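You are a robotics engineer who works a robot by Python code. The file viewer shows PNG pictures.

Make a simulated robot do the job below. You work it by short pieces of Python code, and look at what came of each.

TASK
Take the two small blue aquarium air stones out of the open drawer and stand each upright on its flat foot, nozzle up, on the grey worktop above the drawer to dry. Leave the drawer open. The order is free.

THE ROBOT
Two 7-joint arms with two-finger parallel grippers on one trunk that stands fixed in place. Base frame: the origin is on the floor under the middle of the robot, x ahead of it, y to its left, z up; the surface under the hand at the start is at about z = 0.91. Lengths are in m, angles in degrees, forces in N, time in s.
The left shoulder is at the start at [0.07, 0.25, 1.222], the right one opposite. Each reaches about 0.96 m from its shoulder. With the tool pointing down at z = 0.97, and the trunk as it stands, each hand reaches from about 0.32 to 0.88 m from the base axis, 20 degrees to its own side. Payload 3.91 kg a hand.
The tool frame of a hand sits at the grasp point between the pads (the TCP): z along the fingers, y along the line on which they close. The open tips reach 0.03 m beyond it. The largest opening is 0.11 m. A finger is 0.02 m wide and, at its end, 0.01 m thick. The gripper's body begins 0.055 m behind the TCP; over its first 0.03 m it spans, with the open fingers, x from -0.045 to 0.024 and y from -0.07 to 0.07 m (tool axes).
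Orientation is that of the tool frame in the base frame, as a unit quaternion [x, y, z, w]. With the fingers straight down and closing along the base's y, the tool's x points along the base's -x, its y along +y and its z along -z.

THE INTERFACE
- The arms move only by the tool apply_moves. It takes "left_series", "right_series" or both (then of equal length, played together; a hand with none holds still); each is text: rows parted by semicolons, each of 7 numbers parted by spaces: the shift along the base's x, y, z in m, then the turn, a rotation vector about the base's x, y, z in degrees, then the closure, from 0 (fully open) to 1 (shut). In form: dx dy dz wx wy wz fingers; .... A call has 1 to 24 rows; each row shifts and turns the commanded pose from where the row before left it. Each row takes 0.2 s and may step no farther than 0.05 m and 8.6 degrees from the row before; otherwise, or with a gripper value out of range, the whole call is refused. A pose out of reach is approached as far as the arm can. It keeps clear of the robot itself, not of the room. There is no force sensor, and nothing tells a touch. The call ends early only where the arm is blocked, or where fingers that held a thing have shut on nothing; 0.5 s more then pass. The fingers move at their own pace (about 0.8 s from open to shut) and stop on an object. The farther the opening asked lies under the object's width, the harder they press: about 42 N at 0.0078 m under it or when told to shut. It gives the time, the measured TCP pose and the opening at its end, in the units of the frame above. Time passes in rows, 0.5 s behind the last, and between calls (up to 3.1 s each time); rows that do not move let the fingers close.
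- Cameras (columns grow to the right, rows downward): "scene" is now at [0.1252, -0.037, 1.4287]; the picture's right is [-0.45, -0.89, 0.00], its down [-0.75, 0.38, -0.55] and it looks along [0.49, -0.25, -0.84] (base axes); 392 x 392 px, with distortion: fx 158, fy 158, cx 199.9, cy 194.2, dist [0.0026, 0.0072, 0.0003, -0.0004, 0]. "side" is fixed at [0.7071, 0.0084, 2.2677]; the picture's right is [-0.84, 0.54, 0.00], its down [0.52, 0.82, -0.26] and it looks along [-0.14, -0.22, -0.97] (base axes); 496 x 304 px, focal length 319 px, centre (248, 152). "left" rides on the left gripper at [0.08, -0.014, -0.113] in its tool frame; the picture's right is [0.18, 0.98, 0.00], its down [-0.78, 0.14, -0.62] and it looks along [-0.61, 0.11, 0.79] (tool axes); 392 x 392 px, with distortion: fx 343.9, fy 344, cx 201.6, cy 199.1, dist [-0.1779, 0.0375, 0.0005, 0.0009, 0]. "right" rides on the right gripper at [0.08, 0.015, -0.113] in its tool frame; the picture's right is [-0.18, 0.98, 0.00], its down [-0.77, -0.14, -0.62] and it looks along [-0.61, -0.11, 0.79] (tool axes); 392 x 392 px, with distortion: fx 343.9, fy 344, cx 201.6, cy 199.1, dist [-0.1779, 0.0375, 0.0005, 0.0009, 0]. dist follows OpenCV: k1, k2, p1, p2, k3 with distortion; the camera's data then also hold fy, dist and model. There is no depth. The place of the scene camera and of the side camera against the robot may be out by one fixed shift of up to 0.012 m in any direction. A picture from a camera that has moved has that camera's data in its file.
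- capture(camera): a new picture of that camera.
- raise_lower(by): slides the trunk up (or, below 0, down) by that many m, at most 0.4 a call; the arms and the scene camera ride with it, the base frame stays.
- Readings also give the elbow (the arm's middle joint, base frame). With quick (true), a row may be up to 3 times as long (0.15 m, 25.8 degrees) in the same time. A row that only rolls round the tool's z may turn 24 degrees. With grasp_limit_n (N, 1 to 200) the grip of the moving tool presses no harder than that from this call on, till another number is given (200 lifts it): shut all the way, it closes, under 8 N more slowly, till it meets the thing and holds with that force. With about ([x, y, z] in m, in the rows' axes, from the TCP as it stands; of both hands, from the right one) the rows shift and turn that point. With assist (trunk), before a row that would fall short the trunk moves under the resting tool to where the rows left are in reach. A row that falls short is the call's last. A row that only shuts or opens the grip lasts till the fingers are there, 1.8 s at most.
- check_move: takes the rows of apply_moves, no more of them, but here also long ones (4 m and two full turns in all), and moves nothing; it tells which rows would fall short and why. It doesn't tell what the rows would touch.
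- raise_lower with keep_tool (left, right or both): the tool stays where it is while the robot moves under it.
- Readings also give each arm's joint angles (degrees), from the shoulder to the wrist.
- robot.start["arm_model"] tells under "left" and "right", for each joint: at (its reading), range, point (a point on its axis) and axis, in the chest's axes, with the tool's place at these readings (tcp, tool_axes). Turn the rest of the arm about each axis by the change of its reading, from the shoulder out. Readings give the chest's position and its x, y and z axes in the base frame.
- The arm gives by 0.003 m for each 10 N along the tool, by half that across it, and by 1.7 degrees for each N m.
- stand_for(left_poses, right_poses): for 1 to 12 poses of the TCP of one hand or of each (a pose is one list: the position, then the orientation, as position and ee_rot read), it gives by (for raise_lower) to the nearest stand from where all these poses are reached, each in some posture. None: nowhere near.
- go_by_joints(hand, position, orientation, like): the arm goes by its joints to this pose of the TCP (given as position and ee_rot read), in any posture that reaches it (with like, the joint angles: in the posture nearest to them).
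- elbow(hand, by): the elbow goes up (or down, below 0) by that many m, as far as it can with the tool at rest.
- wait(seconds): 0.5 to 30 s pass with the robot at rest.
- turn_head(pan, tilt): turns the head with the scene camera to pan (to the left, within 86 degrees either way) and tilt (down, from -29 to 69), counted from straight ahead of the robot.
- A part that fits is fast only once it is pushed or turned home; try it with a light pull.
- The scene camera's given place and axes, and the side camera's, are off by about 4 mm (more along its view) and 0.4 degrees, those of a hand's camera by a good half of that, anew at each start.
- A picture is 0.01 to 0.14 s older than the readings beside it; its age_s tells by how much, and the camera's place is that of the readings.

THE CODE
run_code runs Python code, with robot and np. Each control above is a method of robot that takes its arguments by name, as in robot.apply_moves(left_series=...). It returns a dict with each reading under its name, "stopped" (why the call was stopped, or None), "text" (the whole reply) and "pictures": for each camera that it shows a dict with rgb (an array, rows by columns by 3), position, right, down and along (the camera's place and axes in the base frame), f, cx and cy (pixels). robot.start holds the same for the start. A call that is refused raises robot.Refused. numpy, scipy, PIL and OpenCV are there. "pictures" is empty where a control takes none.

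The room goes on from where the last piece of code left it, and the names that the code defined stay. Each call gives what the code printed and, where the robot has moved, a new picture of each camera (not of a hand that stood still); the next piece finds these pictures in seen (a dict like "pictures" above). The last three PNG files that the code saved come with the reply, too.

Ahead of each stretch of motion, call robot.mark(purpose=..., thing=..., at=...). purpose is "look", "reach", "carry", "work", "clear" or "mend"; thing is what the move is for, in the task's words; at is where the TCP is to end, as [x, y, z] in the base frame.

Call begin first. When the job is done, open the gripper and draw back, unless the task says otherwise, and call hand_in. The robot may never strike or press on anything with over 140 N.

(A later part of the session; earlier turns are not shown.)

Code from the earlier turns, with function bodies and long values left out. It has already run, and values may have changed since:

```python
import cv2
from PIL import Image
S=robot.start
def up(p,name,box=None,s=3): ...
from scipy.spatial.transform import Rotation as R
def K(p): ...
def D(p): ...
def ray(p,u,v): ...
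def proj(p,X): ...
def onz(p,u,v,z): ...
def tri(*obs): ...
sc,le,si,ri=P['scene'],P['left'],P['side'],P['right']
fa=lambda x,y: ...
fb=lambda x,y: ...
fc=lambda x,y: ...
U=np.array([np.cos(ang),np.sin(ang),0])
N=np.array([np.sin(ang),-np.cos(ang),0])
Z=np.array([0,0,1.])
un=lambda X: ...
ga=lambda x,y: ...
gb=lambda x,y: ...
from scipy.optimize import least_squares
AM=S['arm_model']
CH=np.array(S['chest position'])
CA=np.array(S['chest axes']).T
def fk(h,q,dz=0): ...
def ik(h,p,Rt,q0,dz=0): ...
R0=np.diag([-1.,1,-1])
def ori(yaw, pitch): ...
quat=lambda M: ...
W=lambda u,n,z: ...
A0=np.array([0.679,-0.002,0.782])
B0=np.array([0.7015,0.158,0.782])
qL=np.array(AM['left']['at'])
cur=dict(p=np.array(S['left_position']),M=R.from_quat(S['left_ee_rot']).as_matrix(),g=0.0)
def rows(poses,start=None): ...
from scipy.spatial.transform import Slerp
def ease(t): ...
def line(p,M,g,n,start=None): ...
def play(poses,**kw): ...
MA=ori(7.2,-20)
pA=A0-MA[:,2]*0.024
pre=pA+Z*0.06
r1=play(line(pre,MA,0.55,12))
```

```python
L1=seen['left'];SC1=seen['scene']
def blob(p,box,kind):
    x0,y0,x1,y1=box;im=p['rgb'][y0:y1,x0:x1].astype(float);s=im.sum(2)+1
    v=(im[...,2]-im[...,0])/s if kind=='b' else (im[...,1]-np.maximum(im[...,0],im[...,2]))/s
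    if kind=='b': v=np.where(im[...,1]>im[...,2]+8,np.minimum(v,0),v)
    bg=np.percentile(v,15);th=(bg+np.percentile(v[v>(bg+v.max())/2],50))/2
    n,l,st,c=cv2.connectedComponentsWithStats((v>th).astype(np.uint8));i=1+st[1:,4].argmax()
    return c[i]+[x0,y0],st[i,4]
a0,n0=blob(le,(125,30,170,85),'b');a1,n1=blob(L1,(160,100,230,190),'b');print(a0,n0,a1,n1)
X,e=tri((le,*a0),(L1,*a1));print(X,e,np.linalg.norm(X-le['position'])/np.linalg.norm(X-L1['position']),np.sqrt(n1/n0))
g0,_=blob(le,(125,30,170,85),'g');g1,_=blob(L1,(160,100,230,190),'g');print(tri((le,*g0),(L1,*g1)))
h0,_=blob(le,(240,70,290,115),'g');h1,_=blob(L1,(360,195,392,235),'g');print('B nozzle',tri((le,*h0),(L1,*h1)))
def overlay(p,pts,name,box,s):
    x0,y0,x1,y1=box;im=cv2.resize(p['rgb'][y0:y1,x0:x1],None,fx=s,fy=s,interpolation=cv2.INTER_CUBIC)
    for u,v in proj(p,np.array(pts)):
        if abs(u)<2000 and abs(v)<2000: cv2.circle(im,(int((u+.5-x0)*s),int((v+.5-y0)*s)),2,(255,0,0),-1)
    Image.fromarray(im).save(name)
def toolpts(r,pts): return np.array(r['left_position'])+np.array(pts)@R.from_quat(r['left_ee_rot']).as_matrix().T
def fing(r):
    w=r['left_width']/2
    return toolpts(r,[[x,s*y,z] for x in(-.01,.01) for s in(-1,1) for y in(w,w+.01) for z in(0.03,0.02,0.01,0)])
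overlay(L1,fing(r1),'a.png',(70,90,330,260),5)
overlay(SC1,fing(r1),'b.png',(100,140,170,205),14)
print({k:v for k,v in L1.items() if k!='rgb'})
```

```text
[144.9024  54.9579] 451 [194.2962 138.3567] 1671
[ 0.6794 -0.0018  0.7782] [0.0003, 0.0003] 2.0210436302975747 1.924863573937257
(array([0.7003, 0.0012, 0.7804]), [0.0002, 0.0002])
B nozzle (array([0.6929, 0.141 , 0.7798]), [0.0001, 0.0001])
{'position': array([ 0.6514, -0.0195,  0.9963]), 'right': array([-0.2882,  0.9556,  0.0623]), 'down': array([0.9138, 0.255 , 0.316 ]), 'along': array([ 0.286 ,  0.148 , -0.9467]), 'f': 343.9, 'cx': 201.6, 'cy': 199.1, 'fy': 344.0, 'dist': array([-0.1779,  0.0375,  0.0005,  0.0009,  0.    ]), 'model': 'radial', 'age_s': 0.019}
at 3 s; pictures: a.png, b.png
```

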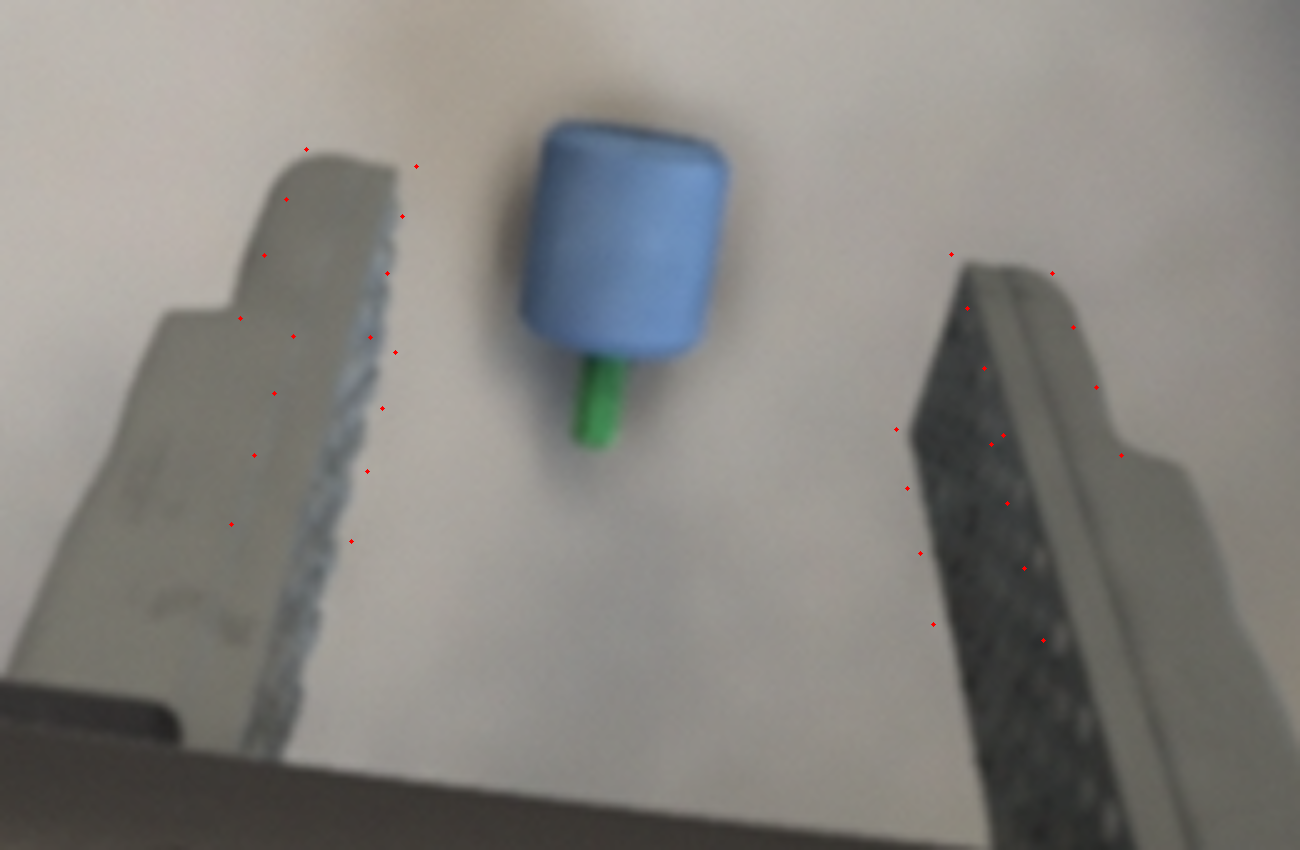

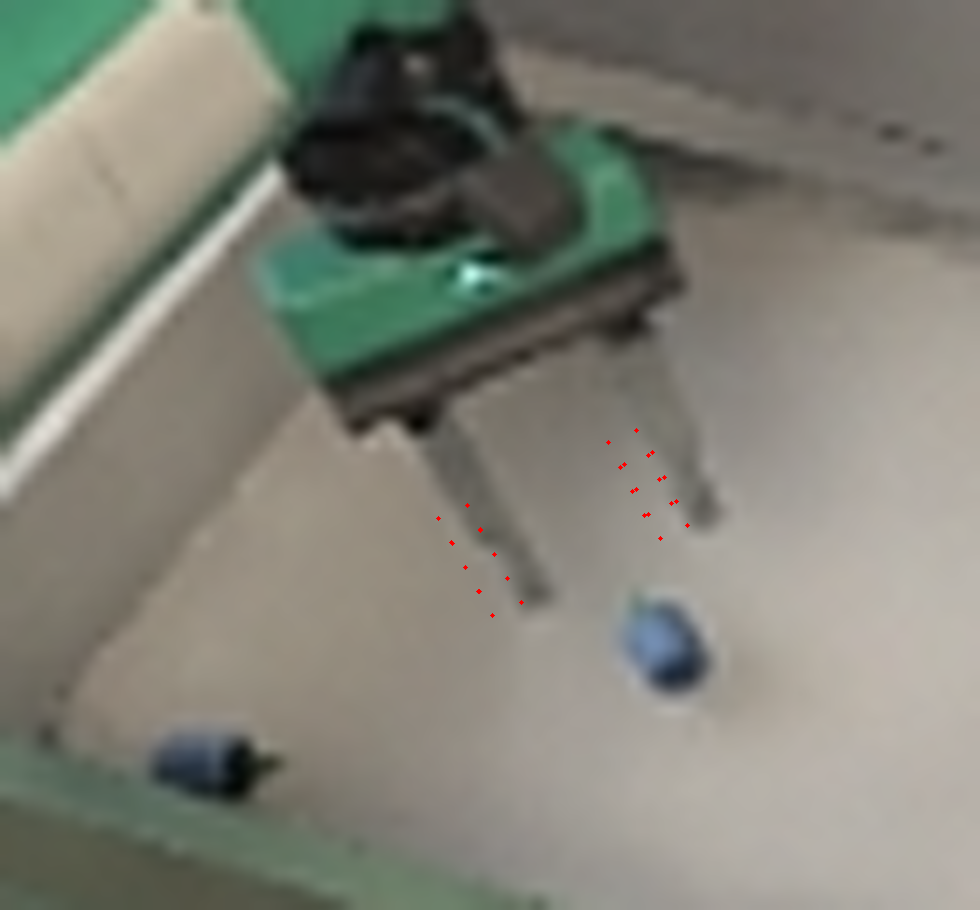

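```python
def cyl(c,a,r=0.012,L=0.028,nl=0.013):
    a=a/np.linalg.norm(a);b=np.cross(a,[0.1,0.2,1]);b/=np.linalg.norm(b);d=np.cross(a,b)
    pts=[c+a*s*L/2+r*(np.cos(t)*b+np.sin(t)*d) for s in(-1,1) for t in np.linspace(0,6.283,30)]
    return pts+[c+a*(L/2+x) for x in np.linspace(0,nl,5)]
dirv=lambda d:np.array([np.cos(np.radians(d)),np.sin(np.radians(d)),0])
f1=lambda x,y:onz(L1,70+x/5-.5,90+y/5-.5,0.780)
ft,tp,tip=f1(639,135),f1(609,335),f1(593,445)
print(ft,tp,tip,np.degrees(np.arctan2(*(tip-ft)[1::-1])),np.linalg.norm(tp-ft),np.linalg.norm(f1(529,225)-f1(717,255)))
for a_,b_ in (((541,155),(520,300)),((728,185),(703,325))):
    d=f1(*b_)-f1(*a_);print(np.degrees(np.arctan2(d[1],d[0])))
A=(ft+tp)/2;print(A)
overlay(L1,cyl(A,dirv(7.7),.012,.026,.014),'a.png',(160,100,230,190),10)
overlay(le,cyl(A,dirv(7.7),.012,.026,.014),'b.png',(120,30,180,90),12)
B=np.array([0.6929,0.141,0.78])-dirv(-118.2)*0.0205
overlay(le,cyl(B,dirv(-118.2),.012,.026,.014),'c.png',(236,65,296,125),12);print(B,un(B))
```

```text
[ 0.6657 -0.0039  0.78  ] [ 0.6911 -0.0003  0.78  ] [0.7056 0.0018 0.78  ] 8.0501674922727 0.025583211640562178 0.02403333114786406
7.524572111839838
7.154870453078352
[ 0.6784 -0.0021  0.78  ]
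[0.7026 0.1591 0.78  ] [0.606  0.3895 0.78  ]
at 3 s; pictures: a.png, b.png, c.png
```

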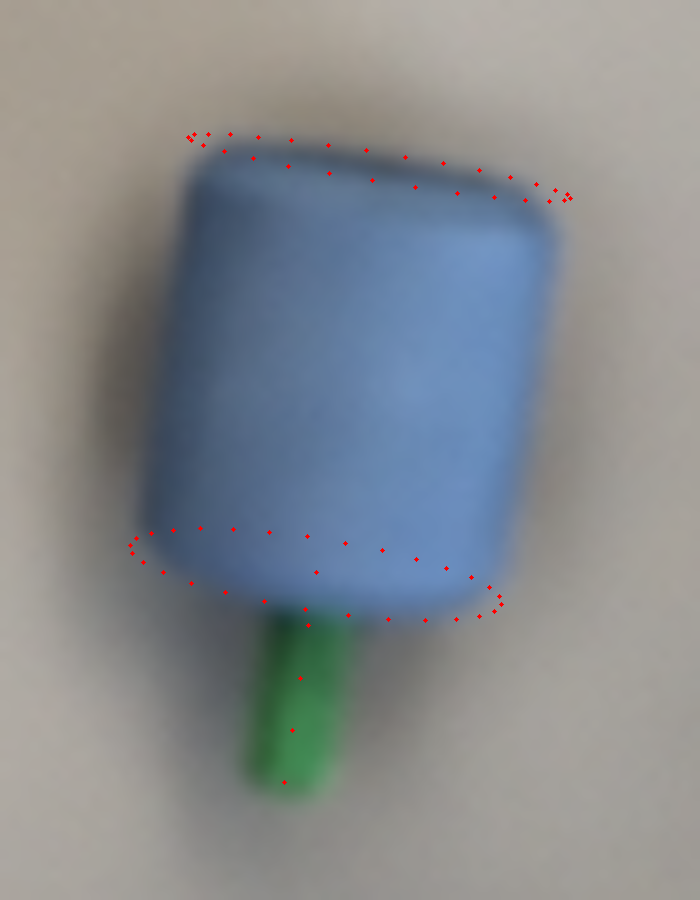

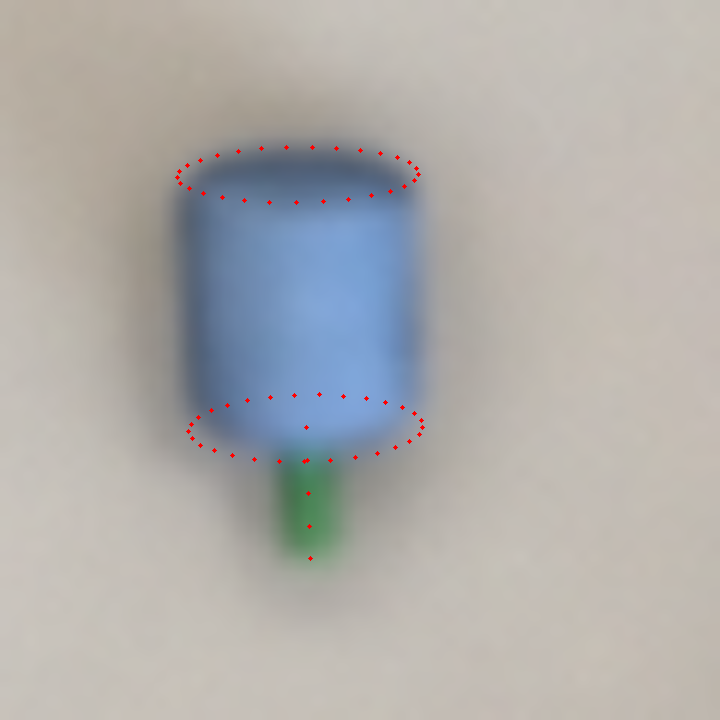

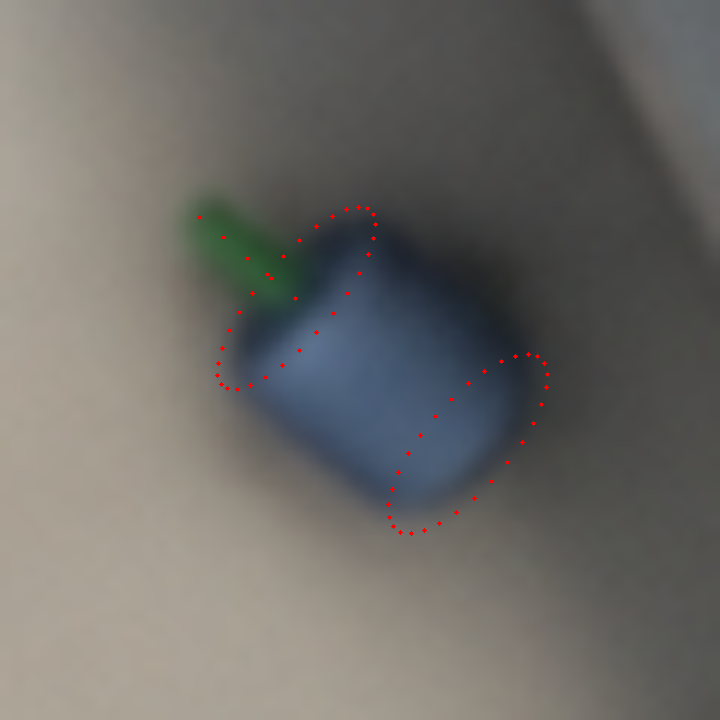

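```python
aA=dirv(7.5);MA=ori(7.6,-20)
T=A+aA*0.001-Z*0.0058
pA=T-MA[:,2]*0.03
off=np.array(r1['left_position'])-cur['p']
print(pA,off)
robot.mark(purpose='reach',thing='first blue air stone',at=list(pA))
r2=play(line(pA-off*0.7,MA,0.64,5))
```

```text
[ 0.6896 -0.0006  0.8024] [-0.0006  0.0015 -0.0008]
time: 5.2
left_position: [0.6903, 0.001, 0.8051]
left_ee_rot: [-0.065, 0.983, -0.01, -0.172]
left_width: 0.04
left_joint angles: [68.3, -5.8, -78.8, 26.8, 81.0, -91.8, 39.3]
left_elbow: [0.44, 0.1907, 1.0788]
right_position: [0.5234, -0.4568, 1.1321]
right_ee_rot: [0.0, 1.0, 0.001, -0.001]
right_width: 0.1099
right_joint angles: [-25.4, 123.1, 19.6, 104.6, 117.1, -74.3, 23.8]
right_elbow: [0.1807, -0.5823, 1.4142]
left joints allow a turn about the tool's z of: [210.0, -130.0]
trunk travel left (down, up): [-0.657, 0.283]
chest position: [0.0047, -0.0012, 1.2217]
chest axes: [[1.0, 0.0, -0.004], [0.0, 1.0, 0.0016], [0.004, -0.0016, 1.0]]
head pan, tilt: [-26.8, 56.4]
stopped None err [0.0003 0.0026 0.0022] [ 0.1745 -0.1388 -0.061 ]
at 5 s; pictures: scene, left, side
```

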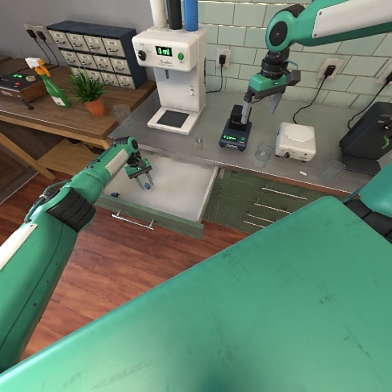

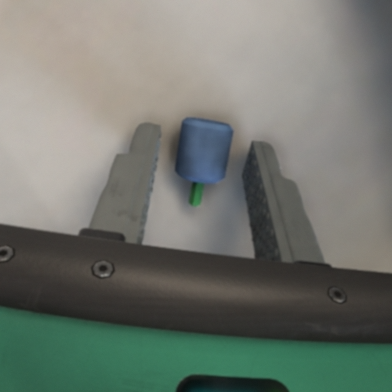

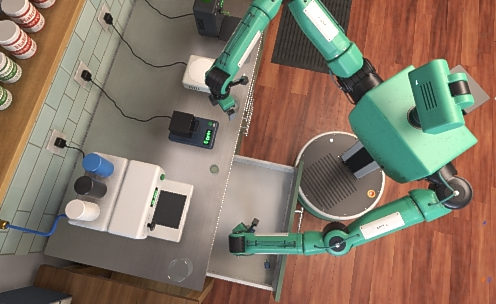

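```python
L2=seen['left']
overlay(L2,cyl(A,aA,.012,.026,.014)+list(fing(r2)),'a.png',(110,80,290,250),6)
g2,_=blob(L2,(160,150,230,230),'g');print(tri((le,*g0),(L1,*g1),(L2,*g2)))
```

```text
(array([0.7009, 0.0011, 0.7793]), [0.0001, 0.0005, 0.0006])
at 5 s; pictures: a.png
```

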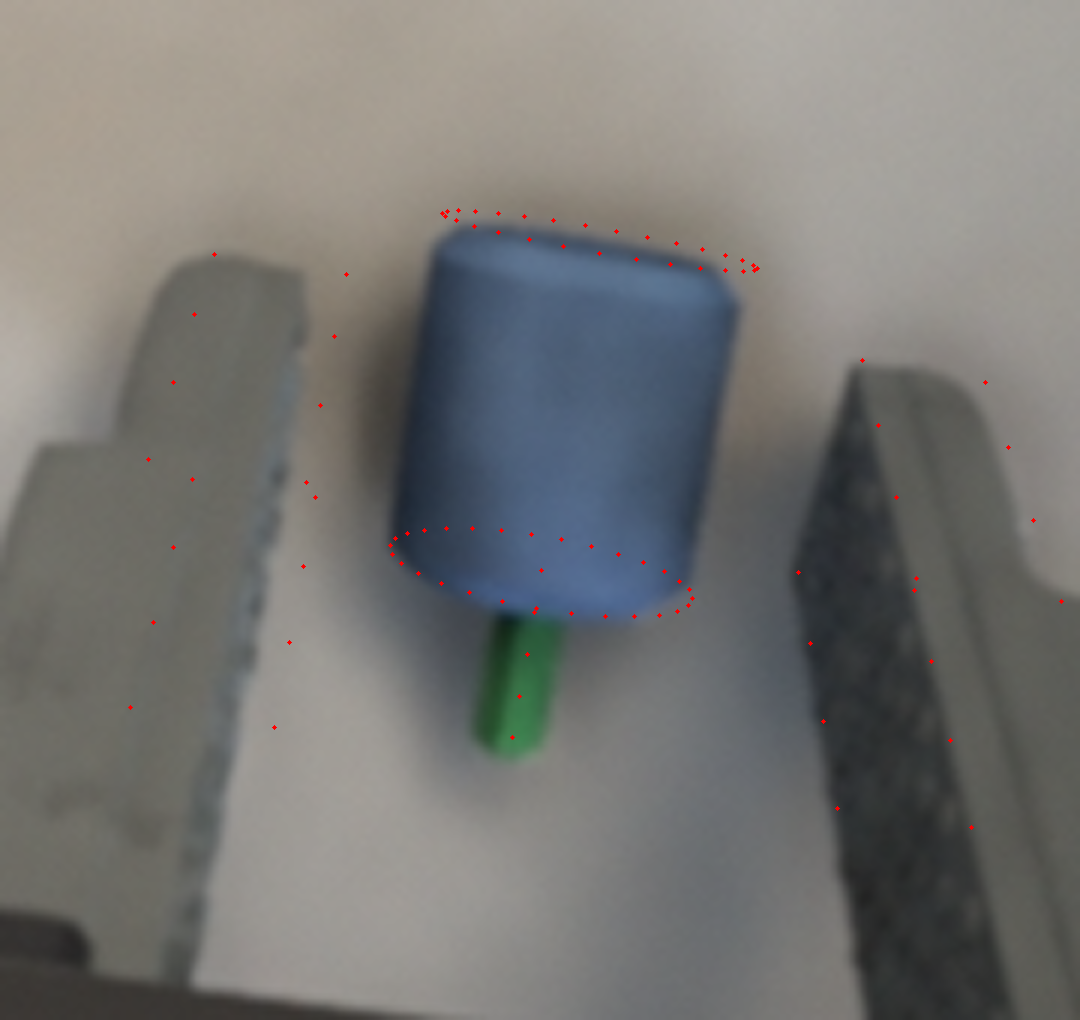

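```python
def camM(p): return np.stack([p['right'],p['down'],p['along']],1)
CT=R0.T@camM(le)
for p,r in ((le,S),(L1,r1),(L2,r2)):
    M=R.from_quat(r['left_ee_rot']).as_matrix()
    print(M.T@(p['position']-np.array(r['left_position'])),p['position']-M@np.array([0.08,-0.0144,-0.113]),r['left_position'],fk('left',r['left_joint angles'])[0])
print({k:v['position'] for k,v in r2['pictures'].items()},L2['position'],{k:v['position'] for k,v in r1['pictures'].items()},L1['position'])
c=robot.capture(camera='left');print(c['text'],c['pictures']['left']['position'])
print(cur)
```

```text
[ 0.0804 -0.014  -0.1135] [0.6387 0.0603 1.0917] [0.6391, 0.0599, 1.0912] [0.6345 0.0637 1.0935]
[ 0.08   -0.0155 -0.112 ] [ 0.6862 -0.0006  0.8629] [0.6865, 0.0005, 0.8638] [0.682  0.0029 0.8662]
[ 0.0796 -0.0165 -0.1113] [ 0.6903 -0.0011  0.8034] [0.6903, 0.001, 0.8051] [0.686  0.0027 0.8071]
{} [ 0.6557 -0.0206  0.9368] {} [ 0.6514 -0.0195  0.9963]
taken [ 0.6557 -0.0206  0.9368]
{'p': array([ 0.69  , -0.0016,  0.8029]), 'M': array([[-0.9314, -0.1323, -0.339 ],
       [-0.1243,  0.9912, -0.0452],
       [ 0.342 ,  0.    , -0.9397]]), 'g': np.float64(0.64)}
at 5 s; pictures: none, as the robot has not moved
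```

```python
p=cur['p']-Z*0.001
robot.mark(purpose='reach',thing='first blue air stone',at=list(p))
r3=play([(p,cur['M'],0.68),(p,cur['M'],1.0)],grasp_limit_n=15)
```

```text
time: 7.3
left_position: [0.6884, 0.0008, 0.8036]
left_ee_rot: [-0.065, 0.983, -0.01, -0.17]
left_width: 0.0224
left_joint angles: [68.1, -5.4, -78.6, 27.6, 80.7, -91.6, 39.7]
left_elbow: [0.4411, 0.1922, 1.078]
right_position: [0.5233, -0.4569, 1.132]
right_ee_rot: [0.001, 1.0, 0.001, -0.001]
right_width: 0.1099
right_joint angles: [-25.4, 123.1, 19.6, 104.6, 117.1, -74.3, 23.8]
right_elbow: [0.1807, -0.5823, 1.4142]
left joints allow a turn about the tool's z of: [210.0, -130.0]
trunk travel left (down, up): [-0.657, 0.283]
chest position: [0.0045, -0.0013, 1.2217]
chest axes: [[1.0, 0.0, -0.0039], [0.0001, 1.0, 0.0017], [0.0039, -0.0017, 1.0]]
head pan, tilt: [-26.8, 56.4]
stopped None err [-0.0016  0.0024  0.0017] [ 0.1895 -0.3641 -0.0584]
at 7 s; pictures: scene, left, side
```

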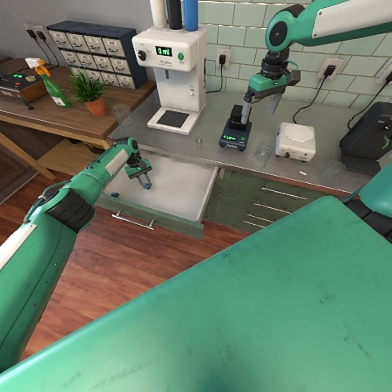

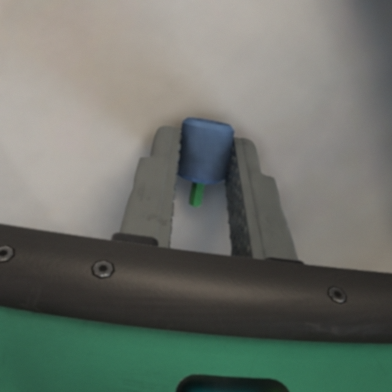

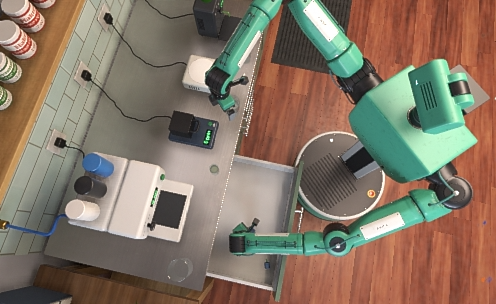

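```python
L3=seen['left']
def tcp_from(p):
    M=camM(p)@CT.T;u_,_,v_=np.linalg.svd(M);M=u_@v_
    return p['position']-M@np.array([0.08,-0.0144,-0.113]),M
p3,M3=tcp_from(L3);print(p3,R.from_matrix(M3@MA.T).as_rotvec(degrees=True))
cA=M3.T@(A+aA*0.0005-Z*0.0005-p3);cA[1]=0;axA=M3.T@aA;print('stone in tool',cA,axA)
OB={'top':[(-1,.735),(.633,1.3),(.86,.91)],'innerfront':[(.15,.69),(.34,.354),(.76,.853)],'green':[(.11,.72),(.32,.340),(.72,.886)],
'leftwall':[(.677,.69),(.34,.9),(.76,.853)],'floor':[(.15,.69),(.34,.9),(.74,.7675)],'tray':[(.33,.575),(.765,1.1),(.91,.935)],'disp':[(.33,.575),(.80,1.1),(1.12,1.5)],
'beaker':[(.615,.72),(.68,.78),(.91,1.03)],'vial':[(.23,.28),(.675,.725),(.91,.97)]}
def boxpts(xr,yr,zr,n=5): return np.array([[x,y,z] for x in np.linspace(*xr,n) for y in np.linspace(*yr,n) for z in np.linspace(*zr,n)])
def parts(w):
    h=w/2
    return {'fing':np.vstack([boxpts((-.01,.01),(s*h,s*(h+.011)),(0,.03),4) for s in(-1,1)]+[boxpts((-.01,.01),(s*h,s*(h+.017)),(-.055,0),4) for s in(-1,1)]),
    'body':boxpts((-.024,.024),(-.07,.07),(-.1,-.055),7),'motor':boxpts((-.047,-.024),(-.04,.04),(-.11,-.055)),'cam':boxpts((.06,.115),(-.04,.01),(-.15,-.095)),'wrist':boxpts((-.05,.05),(-.05,.05),(-.24,-.1))}
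def sd(Q,b):
    b=np.array(b);d=np.maximum(b[:,0]-Q,Q-b[:,1]);return np.linalg.norm(np.maximum(d,0),axis=1)+np.minimum(d.max(1),0)
UN=np.stack([U,N,Z],1)
def clear(poses,q,lim=0.03):
    for i,(p,M,g) in enumerate(poses):
        q,e=ik('left',p,M,np.array(q,float));pts=fk('left',q)[2];res=[]
        for k,v in parts(max(.11*(1-g),.023)).items():
            Q=(p+v@M.T)@UN
            res+=[(round(float(sd(Q,b).min()),3),k,o) for o,b in OB.items()]
        Q=np.linspace(pts[3],pts[5],15)@UN;res+=[(round(float(sd(Q,b).min()-.06),3),'fore',o) for o,b in OB.items()]
        res.sort();print(i,un(p).round(3),q.round(0),round(e,1),[x for x in res if x[0]<lim][:4] or res[0])
def bez(ctrl,s):
    c=[np.array(x,float) for x in ctrl]
    while len(c)>1: c=[a+(b-a)*s for a,b in zip(c,c[1:])]
    return c[0]
def path(ctrl,yp0,yp1,n,g0,g1,rt=(0,1),gt=(0,1),yt=None):
    out=[];yt=yt or rt
    for t in np.arange(1,n+1)/n:
        f=lambda r:ease((t-r[0])/(r[1]-r[0]))
        out.append((bez(ctrl,ease(t)),ori(yp0[0]+(yp1[0]-yp0[0])*f(yt),yp0[1]+(yp1[1]-yp0[1])*f(rt)),g0+(g1-g0)*f(gt)))
    return out
MP=ori(-32,70);print(MP@axA)
PA=W(.42,.695,.91+.013)-MP@cA;print(PA)
hov=PA+Z*0.04
pl=path([cur['p'],cur['p']+Z*0.13-aA*0.015,hov+Z*0.05-N*0.08,hov],(7.6,-20),(-32,70),22,1,1,rt=(0.1,1))
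clear(pl+[(PA,MP,1)],r3['left_joint angles'])
print(robot.check_move(left_series=rows(pl+[(PA,MP,1)]))['text'])
print(max(np.linalg.norm([float(x) for x in r.split()[3:6]]) for r in rows(pl).split(';')))
```

```text
[ 0.6887 -0.0009  0.8025] [-0.0075 -0.1907 -0.0014]
stone in tool [0.0015 0.     0.025 ] [-0.9408 -0.0017 -0.3389]
[ 0.0019 -0.0032  1.    ]
[ 0.7706 -0.1756  0.933 ]
0 [0.482 0.493 0.804] [ 69.  -9. -79.  20.  81. -91.  36.] 0.0 [(0.005, 'fing', 'floor')]
1 [0.482 0.493 0.81 ] [ 69.  -8. -78.  23.  81. -92.  37.] 0.0 [(0.011, 'fing', 'floor')]
2 [0.481 0.493 0.819] [ 69.  -6. -78.  27.  81. -93.  40.] 0.0 [(0.02, 'fing', 'floor')]
3 [0.479 0.493 0.832] [ 70.  -4. -78.  33.  81. -93.  42.] 0.0 (0.033, 'fing', 'floor')
4 [0.476 0.495 0.848] [ 70.  -2. -79.  39.  80. -93.  45.] 0.0 (0.049, 'fing', 'floor')
5 [0.473 0.498 0.865] [ 71.   0. -79.  45.  78. -92.  48.] 0.0 (0.059, 'body', 'top')
6 [0.469 0.504 0.884] [ 72.   2. -80.  51.  76. -91.  50.] 0.0 (0.063, 'body', 'top')
7 [0.463 0.512 0.903] [ 74.   3. -80.  56.  73. -89.  52.] 0.0 (0.072, 'body', 'top')
8 [0.457 0.522 0.922] [ 75.   4. -81.  61.  70. -87.  53.] 0.0 (0.084, 'body', 'top')
9 [0.451 0.535 0.94 ] [ 76.   4. -82.  64.  66. -84.  54.] 0.0 (0.072, 'fing', 'top')
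10 [0.444 0.549 0.955] [ 77.   4. -83.  68.  62. -81.  55.] 0.0 (0.059, 'fing', 'top')
11 [0.438 0.565 0.968] [ 78.   4. -84.  70.  57. -77.  56.] 0.0 (0.051, 'fing', 'top')
12 [0.432 0.582 0.977] [ 78.   4. -85.  72.  52. -72.  56.] 0.0 (0.049, 'fing', 'top')
13 [0.427 0.599 0.983] [ 78.   4. -86.  73.  46. -66.  57.] 0.0 (0.046, 'fing', 'top')
14 [0.423 0.615 0.986] [ 77.   4. -87.  73.  40. -61.  59.] 0.0 (0.048, 'fing', 'top')
15 [0.419 0.629 0.987] [ 76.   4. -87.  73.  34. -55.  60.] 0.0 (0.05, 'fing', 'top')
16 [0.417 0.642 0.985] [ 75.   3. -87.  72.  27. -50.  62.] 0.0 (0.05, 'fing', 'top')
17 [0.416 0.653 0.982] [ 73.   3. -87.  70.  21. -45.  64.] 0.0 (0.049, 'fing', 'top')
18 [0.415 0.662 0.979] [ 71.   2. -87.  69.  16. -41.  66.] 0.0 (0.047, 'fing', 'top')
19 [0.415 0.668 0.976] [ 70.   2. -86.  67.  11. -38.  67.] 0.0 (0.045, 'fing', 'top')
20 [0.415 0.671 0.974] [ 69.   2. -85.  66.   8. -36.  68.] 0.0 (0.044, 'fing', 'top')
21 [0.415 0.673 0.973] [ 69.   2. -85.  66.   7. -35.  69.] 0.0 (0.043, 'fing', 'top')
22 [0.415 0.673 0.933] [ 65.   0. -85.  62.   2. -32.  71.] 0.0 [(0.003, 'fing', 'top'), (0.02, 'body', 'top')]
every row is in reach
7.7758967847638
at 7 s; pictures: scene, side
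```

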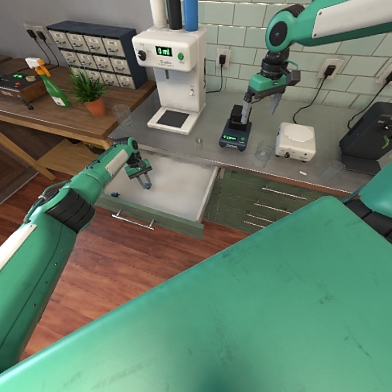

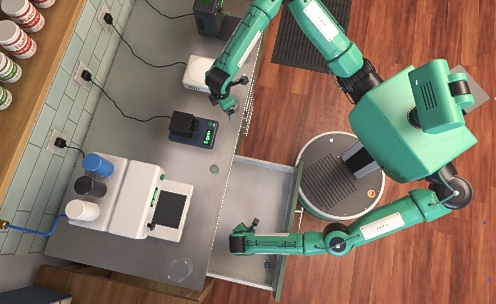

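```python
hov=PA+Z*0.028
pl=path([cur['p'],cur['p']+Z*0.13-aA*0.015,hov+Z*0.06-N*0.08,hov],(7.6,-20),(-32,70),22,1,1,rt=(0.1,1))
robot.mark(purpose='carry',thing='first blue air stone',at=list(PA))
r4=play(pl)
```

```text
time: 10.7
left_position: [0.7236, -0.1095, 0.9786]
left_ee_rot: [0.147, 0.936, -0.051, 0.317]
left_width: 0.0081
left_joint angles: [80.3, 5.5, -89.5, 75.3, 48.8, -65.4, 60.1]
left_elbow: [0.4648, 0.2657, 1.1522]
right_position: [0.5232, -0.4572, 1.1319]
right_ee_rot: [0.0, 1.0, 0.001, -0.001]
right_width: 0.1099
right_joint angles: [-25.2, 123.0, 19.6, 104.6, 117.1, -74.4, 23.7]
right_elbow: [0.1834, -0.5791, 1.4128]
left joints allow a turn about the tool's z of: [250.0, -150.0]
trunk travel left (down, up): [-0.656, 0.284]
chest position: [0.0046, -0.0009, 1.2207]
chest axes: [[1.0, 0.0, -0.0039], [0.0, 1.0, 0.0017], [0.0039, -0.0017, 1.0]]
head pan, tilt: [-26.8, 56.4]
stopped in row 14 (left hand): the held thing left the tool; the commanded pose is now the measured one
stopped stopped in row 14 (left hand): the held thing left the tool; the commanded pose is now the measured one err [-0.047   0.0661  0.0176] [13.6519 29.6478 13.6856]
at 11 s; pictures: scene, left, side
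```

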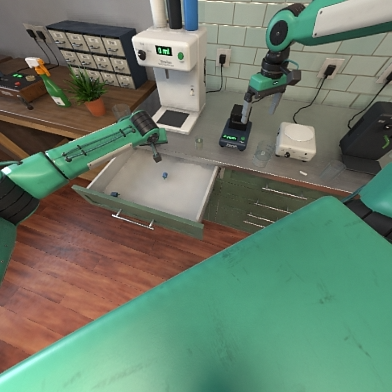

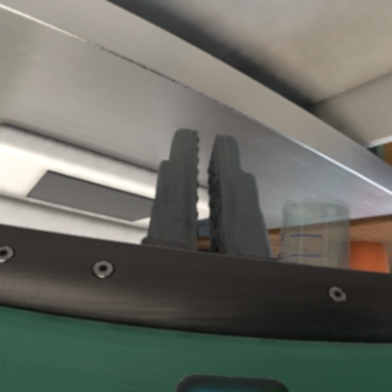

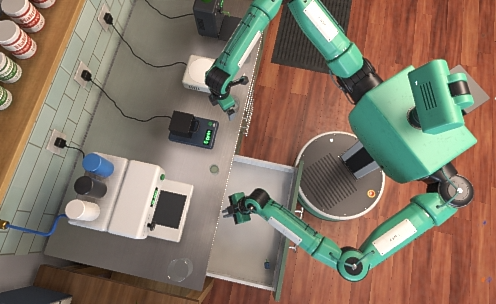

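```python
L4=seen['left'];SC4=seen['scene'];SI4=seen['side']
p4,M4=tcp_from(L4);print(p4,r4['left_position'])
cur.update(p=p4,M=M4,g=1.0)
up(SC4,'a.png',(100,130,220,230),9)
up(SI4,'b.png',(200,150,310,290),8)
overlay(L3,cyl(p3+M3@cA,aA,.012,.026,.014)+list(p3+np.array([[x,s*y,z] for x in(-.01,.01) for s in(-1,1) for y in(.0112,.0212) for z in(0.03,0.02,0.01,0)])@M3.T),'c.png',(130,90,280,240),7)
b,n=blob(SC4,(155,165,175,185),'b');print(b,n,onz(SC4,*b,.78),un(onz(SC4,*b,.78)))
b0,n=blob(sc,(138,176,158,196),'b');print(onz(sc,*b0,.78)-A)
```

```text
[ 0.7233 -0.1102  0.9761] [0.7236, -0.1095, 0.9786]
[164.4286 174.619 ] 21 [ 0.7028 -0.1168  0.78  ] [0.4095 0.5831 0.78  ]
[-0.0038 -0.0095  0.    ]
at 11 s; pictures: a.png, b.png, c.png
```

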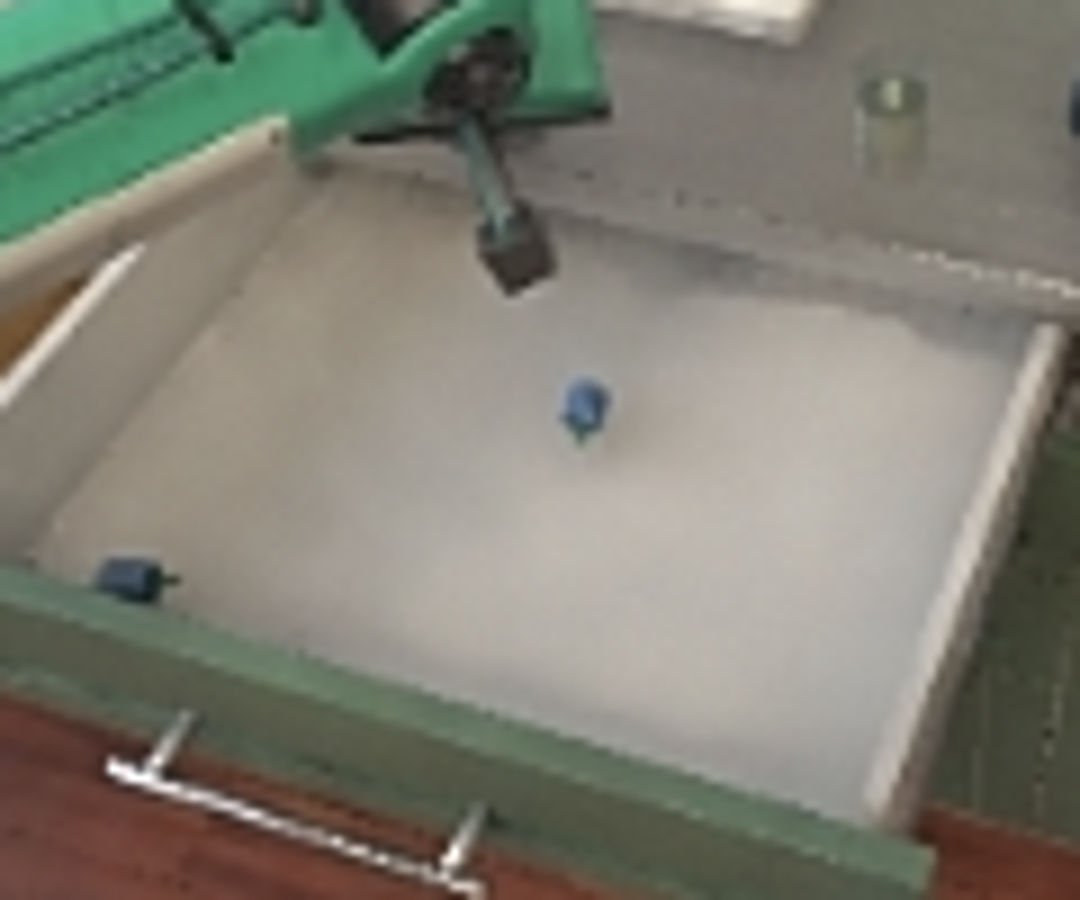

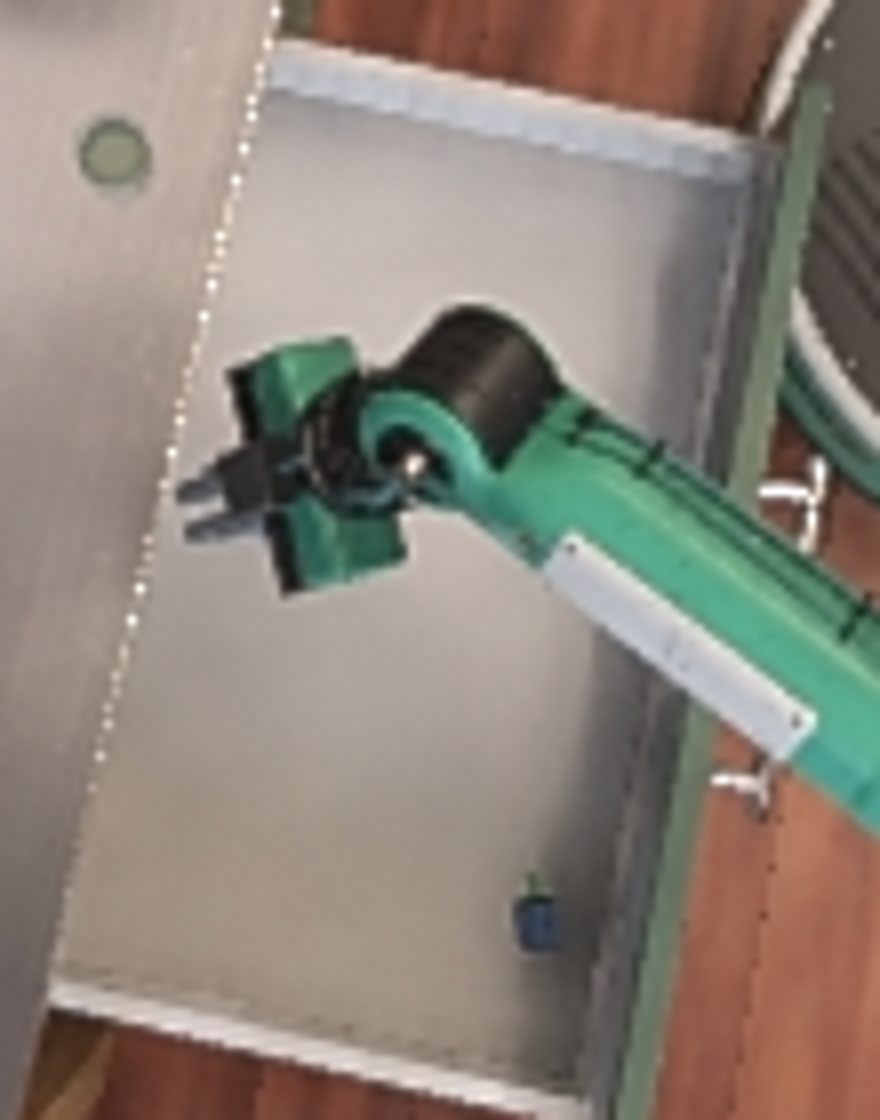

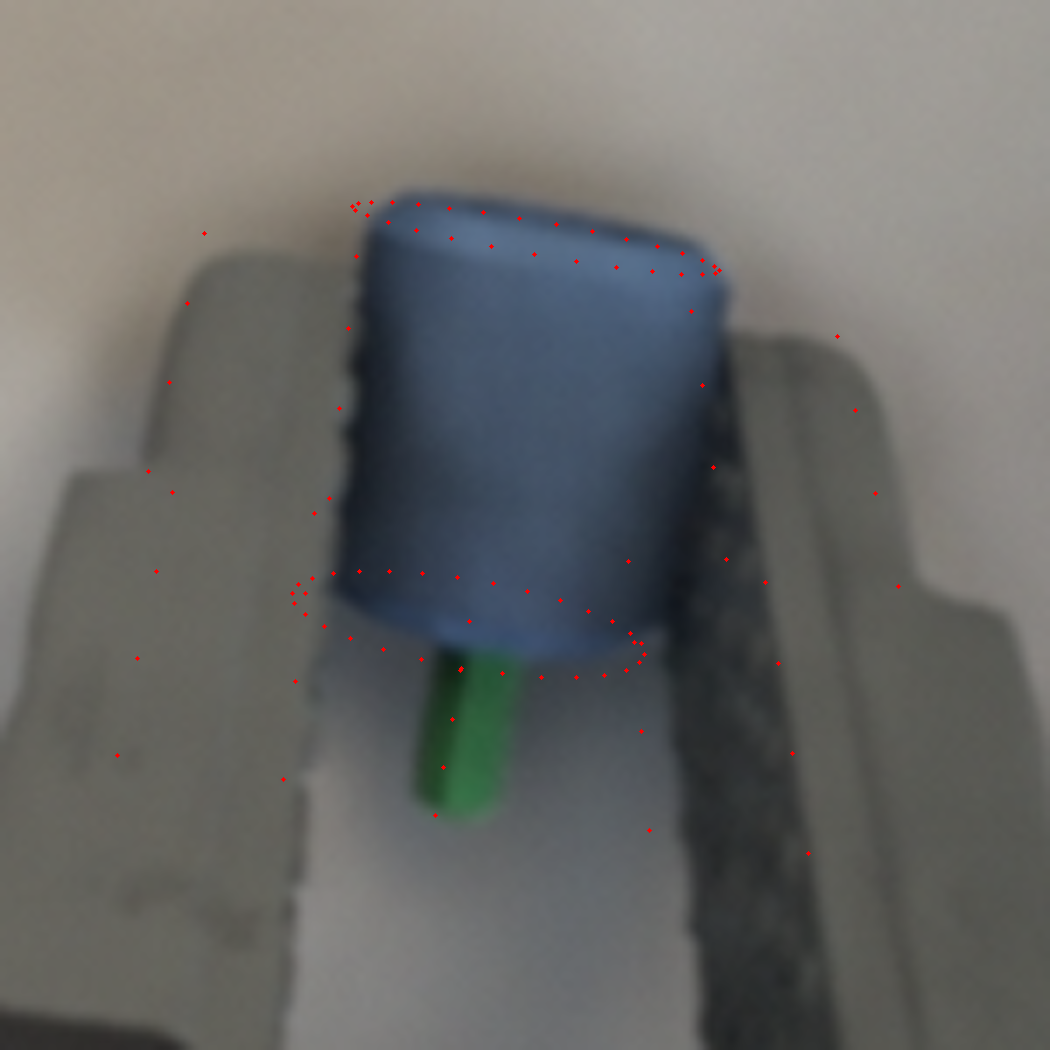

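```python
def crop(p,c,h=12,s=16):
    x,y=int(c[0])-h,int(c[1])-h
    im=cv2.resize(p['rgb'][y:y+2*h,x:x+2*h],None,fx=s,fy=s,interpolation=cv2.INTER_CUBIC).astype(float)
    im=((im-im.min())/(im.max()-im.min())*255).astype(np.uint8)
    cv2.circle(im,(int((c[0]+.5-x)*s),int((c[1]+.5-y)*s)),3,(255,0,0),-1);return im
px=lambda x,y,ox,oy,s:np.array([ox+x/s-.5,oy+y/s-.5])
obs=[(le,.1096,-1,.01,px(247,343,0,0,3)),(le,.1096,-1,-.01,px(249,455,0,0,3)),(le,.1096,1,.01,px(968,462,0,0,3)),(le,.1096,1,-.01,px(930,555,0,0,3)),
(L1,.05,-1,.01,px(398,168,70,90,5)),(L1,.05,1,.01,px(965,263,70,90,5)),(L1,.05,1,-.01,px(910,437,70,90,5)),
(L2,.04,-1,.01,px(303,272,110,80,6)),(L2,.04,1,.01,px(853,366,110,80,6)),(L2,.04,1,-.01,px(790,575,110,80,6))]
ims=[crop(o[0],o[4],12,10) for o in obs];Image.fromarray(np.vstack([np.hstack(ims[:5]),np.hstack(ims[5:])])).save('a.png')
C0=np.array([0.08,-0.0144,-0.113])
def toolcam(x):
    M=R.from_rotvec(x[3:6],degrees=True).as_matrix()@CT
    return dict(le,position=C0+x[:3]/1000,right=M[:,0],down=M[:,1],along=M[:,2])
def f(x):
    c=toolcam(x)
    return np.r_[np.concatenate([(proj(c,[xx,s*(w/2+x[6]/1000),.03+x[7]/1000])[0]-uv)/.5 for _,w,s,xx,uv in obs]),x[:3]/2.5,x[3:6]/.25,x[6]/2,x[7]/1.5]
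s=least_squares(f,np.zeros(8));print(s.x,s.fun.round(1));XC=s.x
def cal(p):
    t,M=tcp_from(p);c=toolcam(XC)
    return dict(p,position=t+M@c['position'],right=M@c['right'],down=M@c['down'],along=M@c['along'])
print(tri((cal(le),*g0),(cal(L1),*g1),(cal(L2),*g2)),tri((cal(le),*h0),(cal(L1),*h1)))
print('tip',tri((cal(le),*px(361,655,120,30,14)),(cal(L1),*px(593,448,70,90,5)),(cal(L2),*px(509,756,110,80,6))))
print('foot',tri((cal(le),*px(350,205,120,30,14)),(cal(L1),*px(383,168,160,100,10)),(cal(L2),*px(592,246,110,80,6))))
up(L4,'b.png',None,3)
```

```text
[-0.7465 -0.4601  3.1575  0.0799 -0.1706  0.0618  1.1265 -1.1367] [ 0.7 -0.7  0.7  1.7  0.7 -2.  -3.4  3.1 -1.  -0.1  0.6 -0.9 -0.1  0.3 -0.4 -0.2  1.2 -1.4  0.8  0.4 -0.3 -0.2  1.3  0.3 -0.7  0.2  0.6 -0.8]
(array([ 0.7007, -0.    ,  0.78  ]), [0.001, 0.0007, 0.0004]) (array([0.6938, 0.1393, 0.7783]), [0.0007, 0.0007])
tip (array([0.7057, 0.0005, 0.7812]), [0.0004, 0.0004, 0.0003])
foot (array([ 0.6661, -0.0048,  0.7807]), [0.0007, 0.0005, 0.0006])
at 11 s; pictures: a.png, b.png
```

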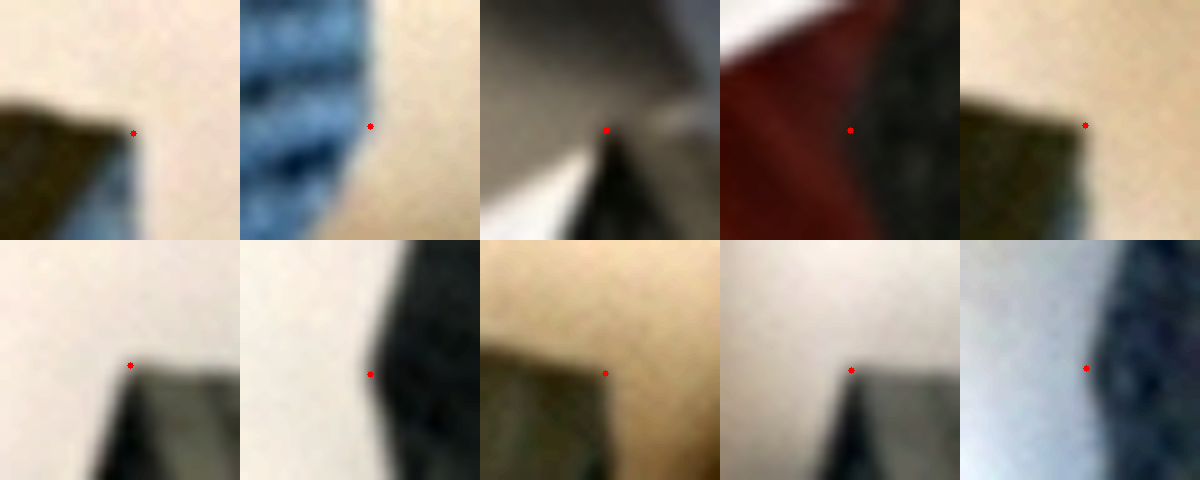

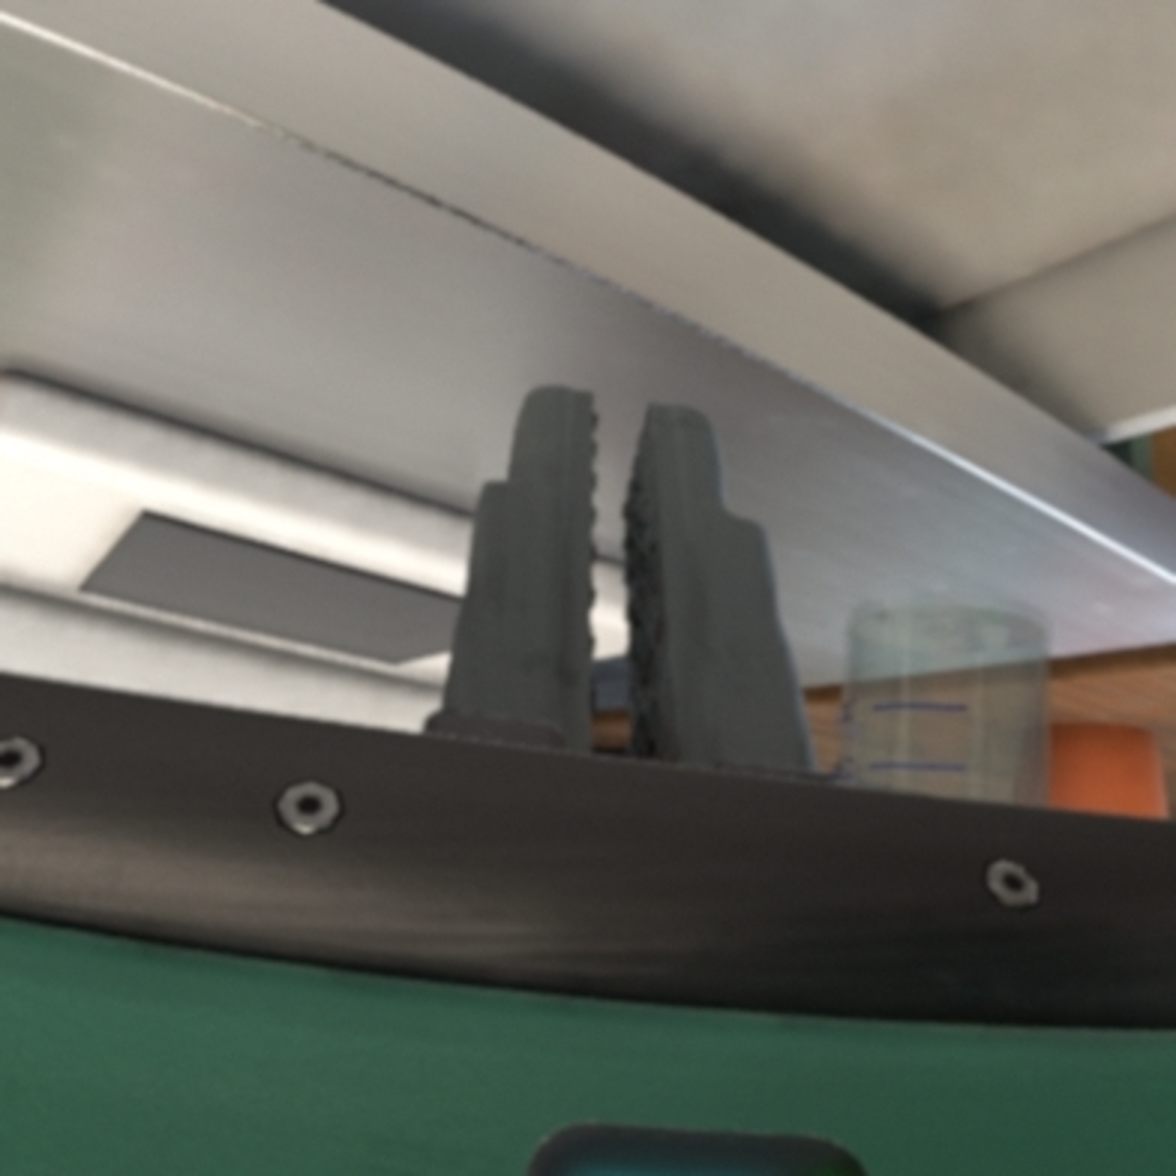

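```python
def edgefit(obsl,x0):
    def f(x):
        P0=W(.5,x[0],x[1]);d=dirv(x[2]);out=[]
        for p,uv in obsl:
            o,r_=ray(p,*uv);n_=np.cross(r_,d);out.append((P0-o)@n_/np.linalg.norm(n_)*1000)
        return out
    s=least_squares(f,x0);return s.x,s.fun
for C in (lambda p:p,cal):
    print(edgefit([(C(L4),px(*q,0,0,3)) for q in [(2,17),(250,122),(440,204),(710,332),(950,463),(1170,580)]]+[(C(le),px(*q,0,0,3)) for q in [(5,462),(178,609),(272,686)]],[.633,.91,45.5]))
    print(edgefit([(C(L4),px(*q,0,0,3)) for q in [(320,0),(600,135),(930,335),(1100,448)]]+[(C(le),px(*q,0,0,3)) for q in [(0,378),(200,562),(375,718)]],[.633,.87,45.5]))
    print('floor/left wall',[un(onz(C(L4),*px(*q,0,0,3),.768)) for q in [(950,308),(1170,215)]],[un(onz(C(le),*px(*q,0,0,3),.768)) for q in [(945,368),(358,697)]])
corr=np.array([.0038,.0095,0])
c_=onz(SC4,*px(587,403,100,130,9),.78)+corr;t_=onz(SC4,*px(580,442,100,130,9),.78)+corr
print(c_,un(c_),np.degrees(np.arctan2(*(t_-c_)[1::-1])),np.linalg.norm(t_-c_))
acc=np.mean([robot.capture(camera='scene')['pictures']['scene']['rgb'].astype(float) for _ in range(4)],0).astype(np.uint8)
up(dict(rgb=acc),'a.png',(152,163,177,188),32)
print(R.from_matrix(M4@R0.T).as_euler('ZYX',degrees=True))
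```

```text
(array([ 0.642 ,  0.9005, 44.8641]), array([ 0.3688,  0.0706,  0.5317,  0.7689, -1.0545, -0.5458, -2.0065,  0.2548,  1.6122]))
(array([ 0.6545,  0.8549, 44.8856]), array([-0.6156,  1.556 ,  0.2164, -1.0109, -0.8348,  0.198 ,  0.4901]))
floor/left wall [array([0.6773, 0.7269, 0.768 ]), array([0.6779, 0.6243, 0.768 ])] [array([0.683 , 0.3534, 0.768 ]), array([0.6794, 0.7234, 0.768 ])]
(array([ 0.6396,  0.9029, 44.7094]), array([ 0.3827,  0.0874,  0.526 ,  0.7438, -1.0334, -0.5646, -2.0086,  0.254 ,  1.613 ]))
(array([ 0.6498,  0.8608, 44.7534]), array([-0.5502,  1.5036,  0.1942, -1.0037, -0.8408,  0.1926,  0.5035]))
floor/left wall [array([0.6765, 0.7296, 0.768 ]), array([0.6769, 0.6272, 0.768 ])] [array([0.682 , 0.3559, 0.768 ]), array([0.6786, 0.7245, 0.768 ])]
[ 0.7082 -0.1095  0.78  ] [0.4184 0.5818 0.78  ] 152.36640885611945 0.029684196365441732
[-17.8423 -37.4634  -0.1577]
at 11 s; pictures: a.png
```

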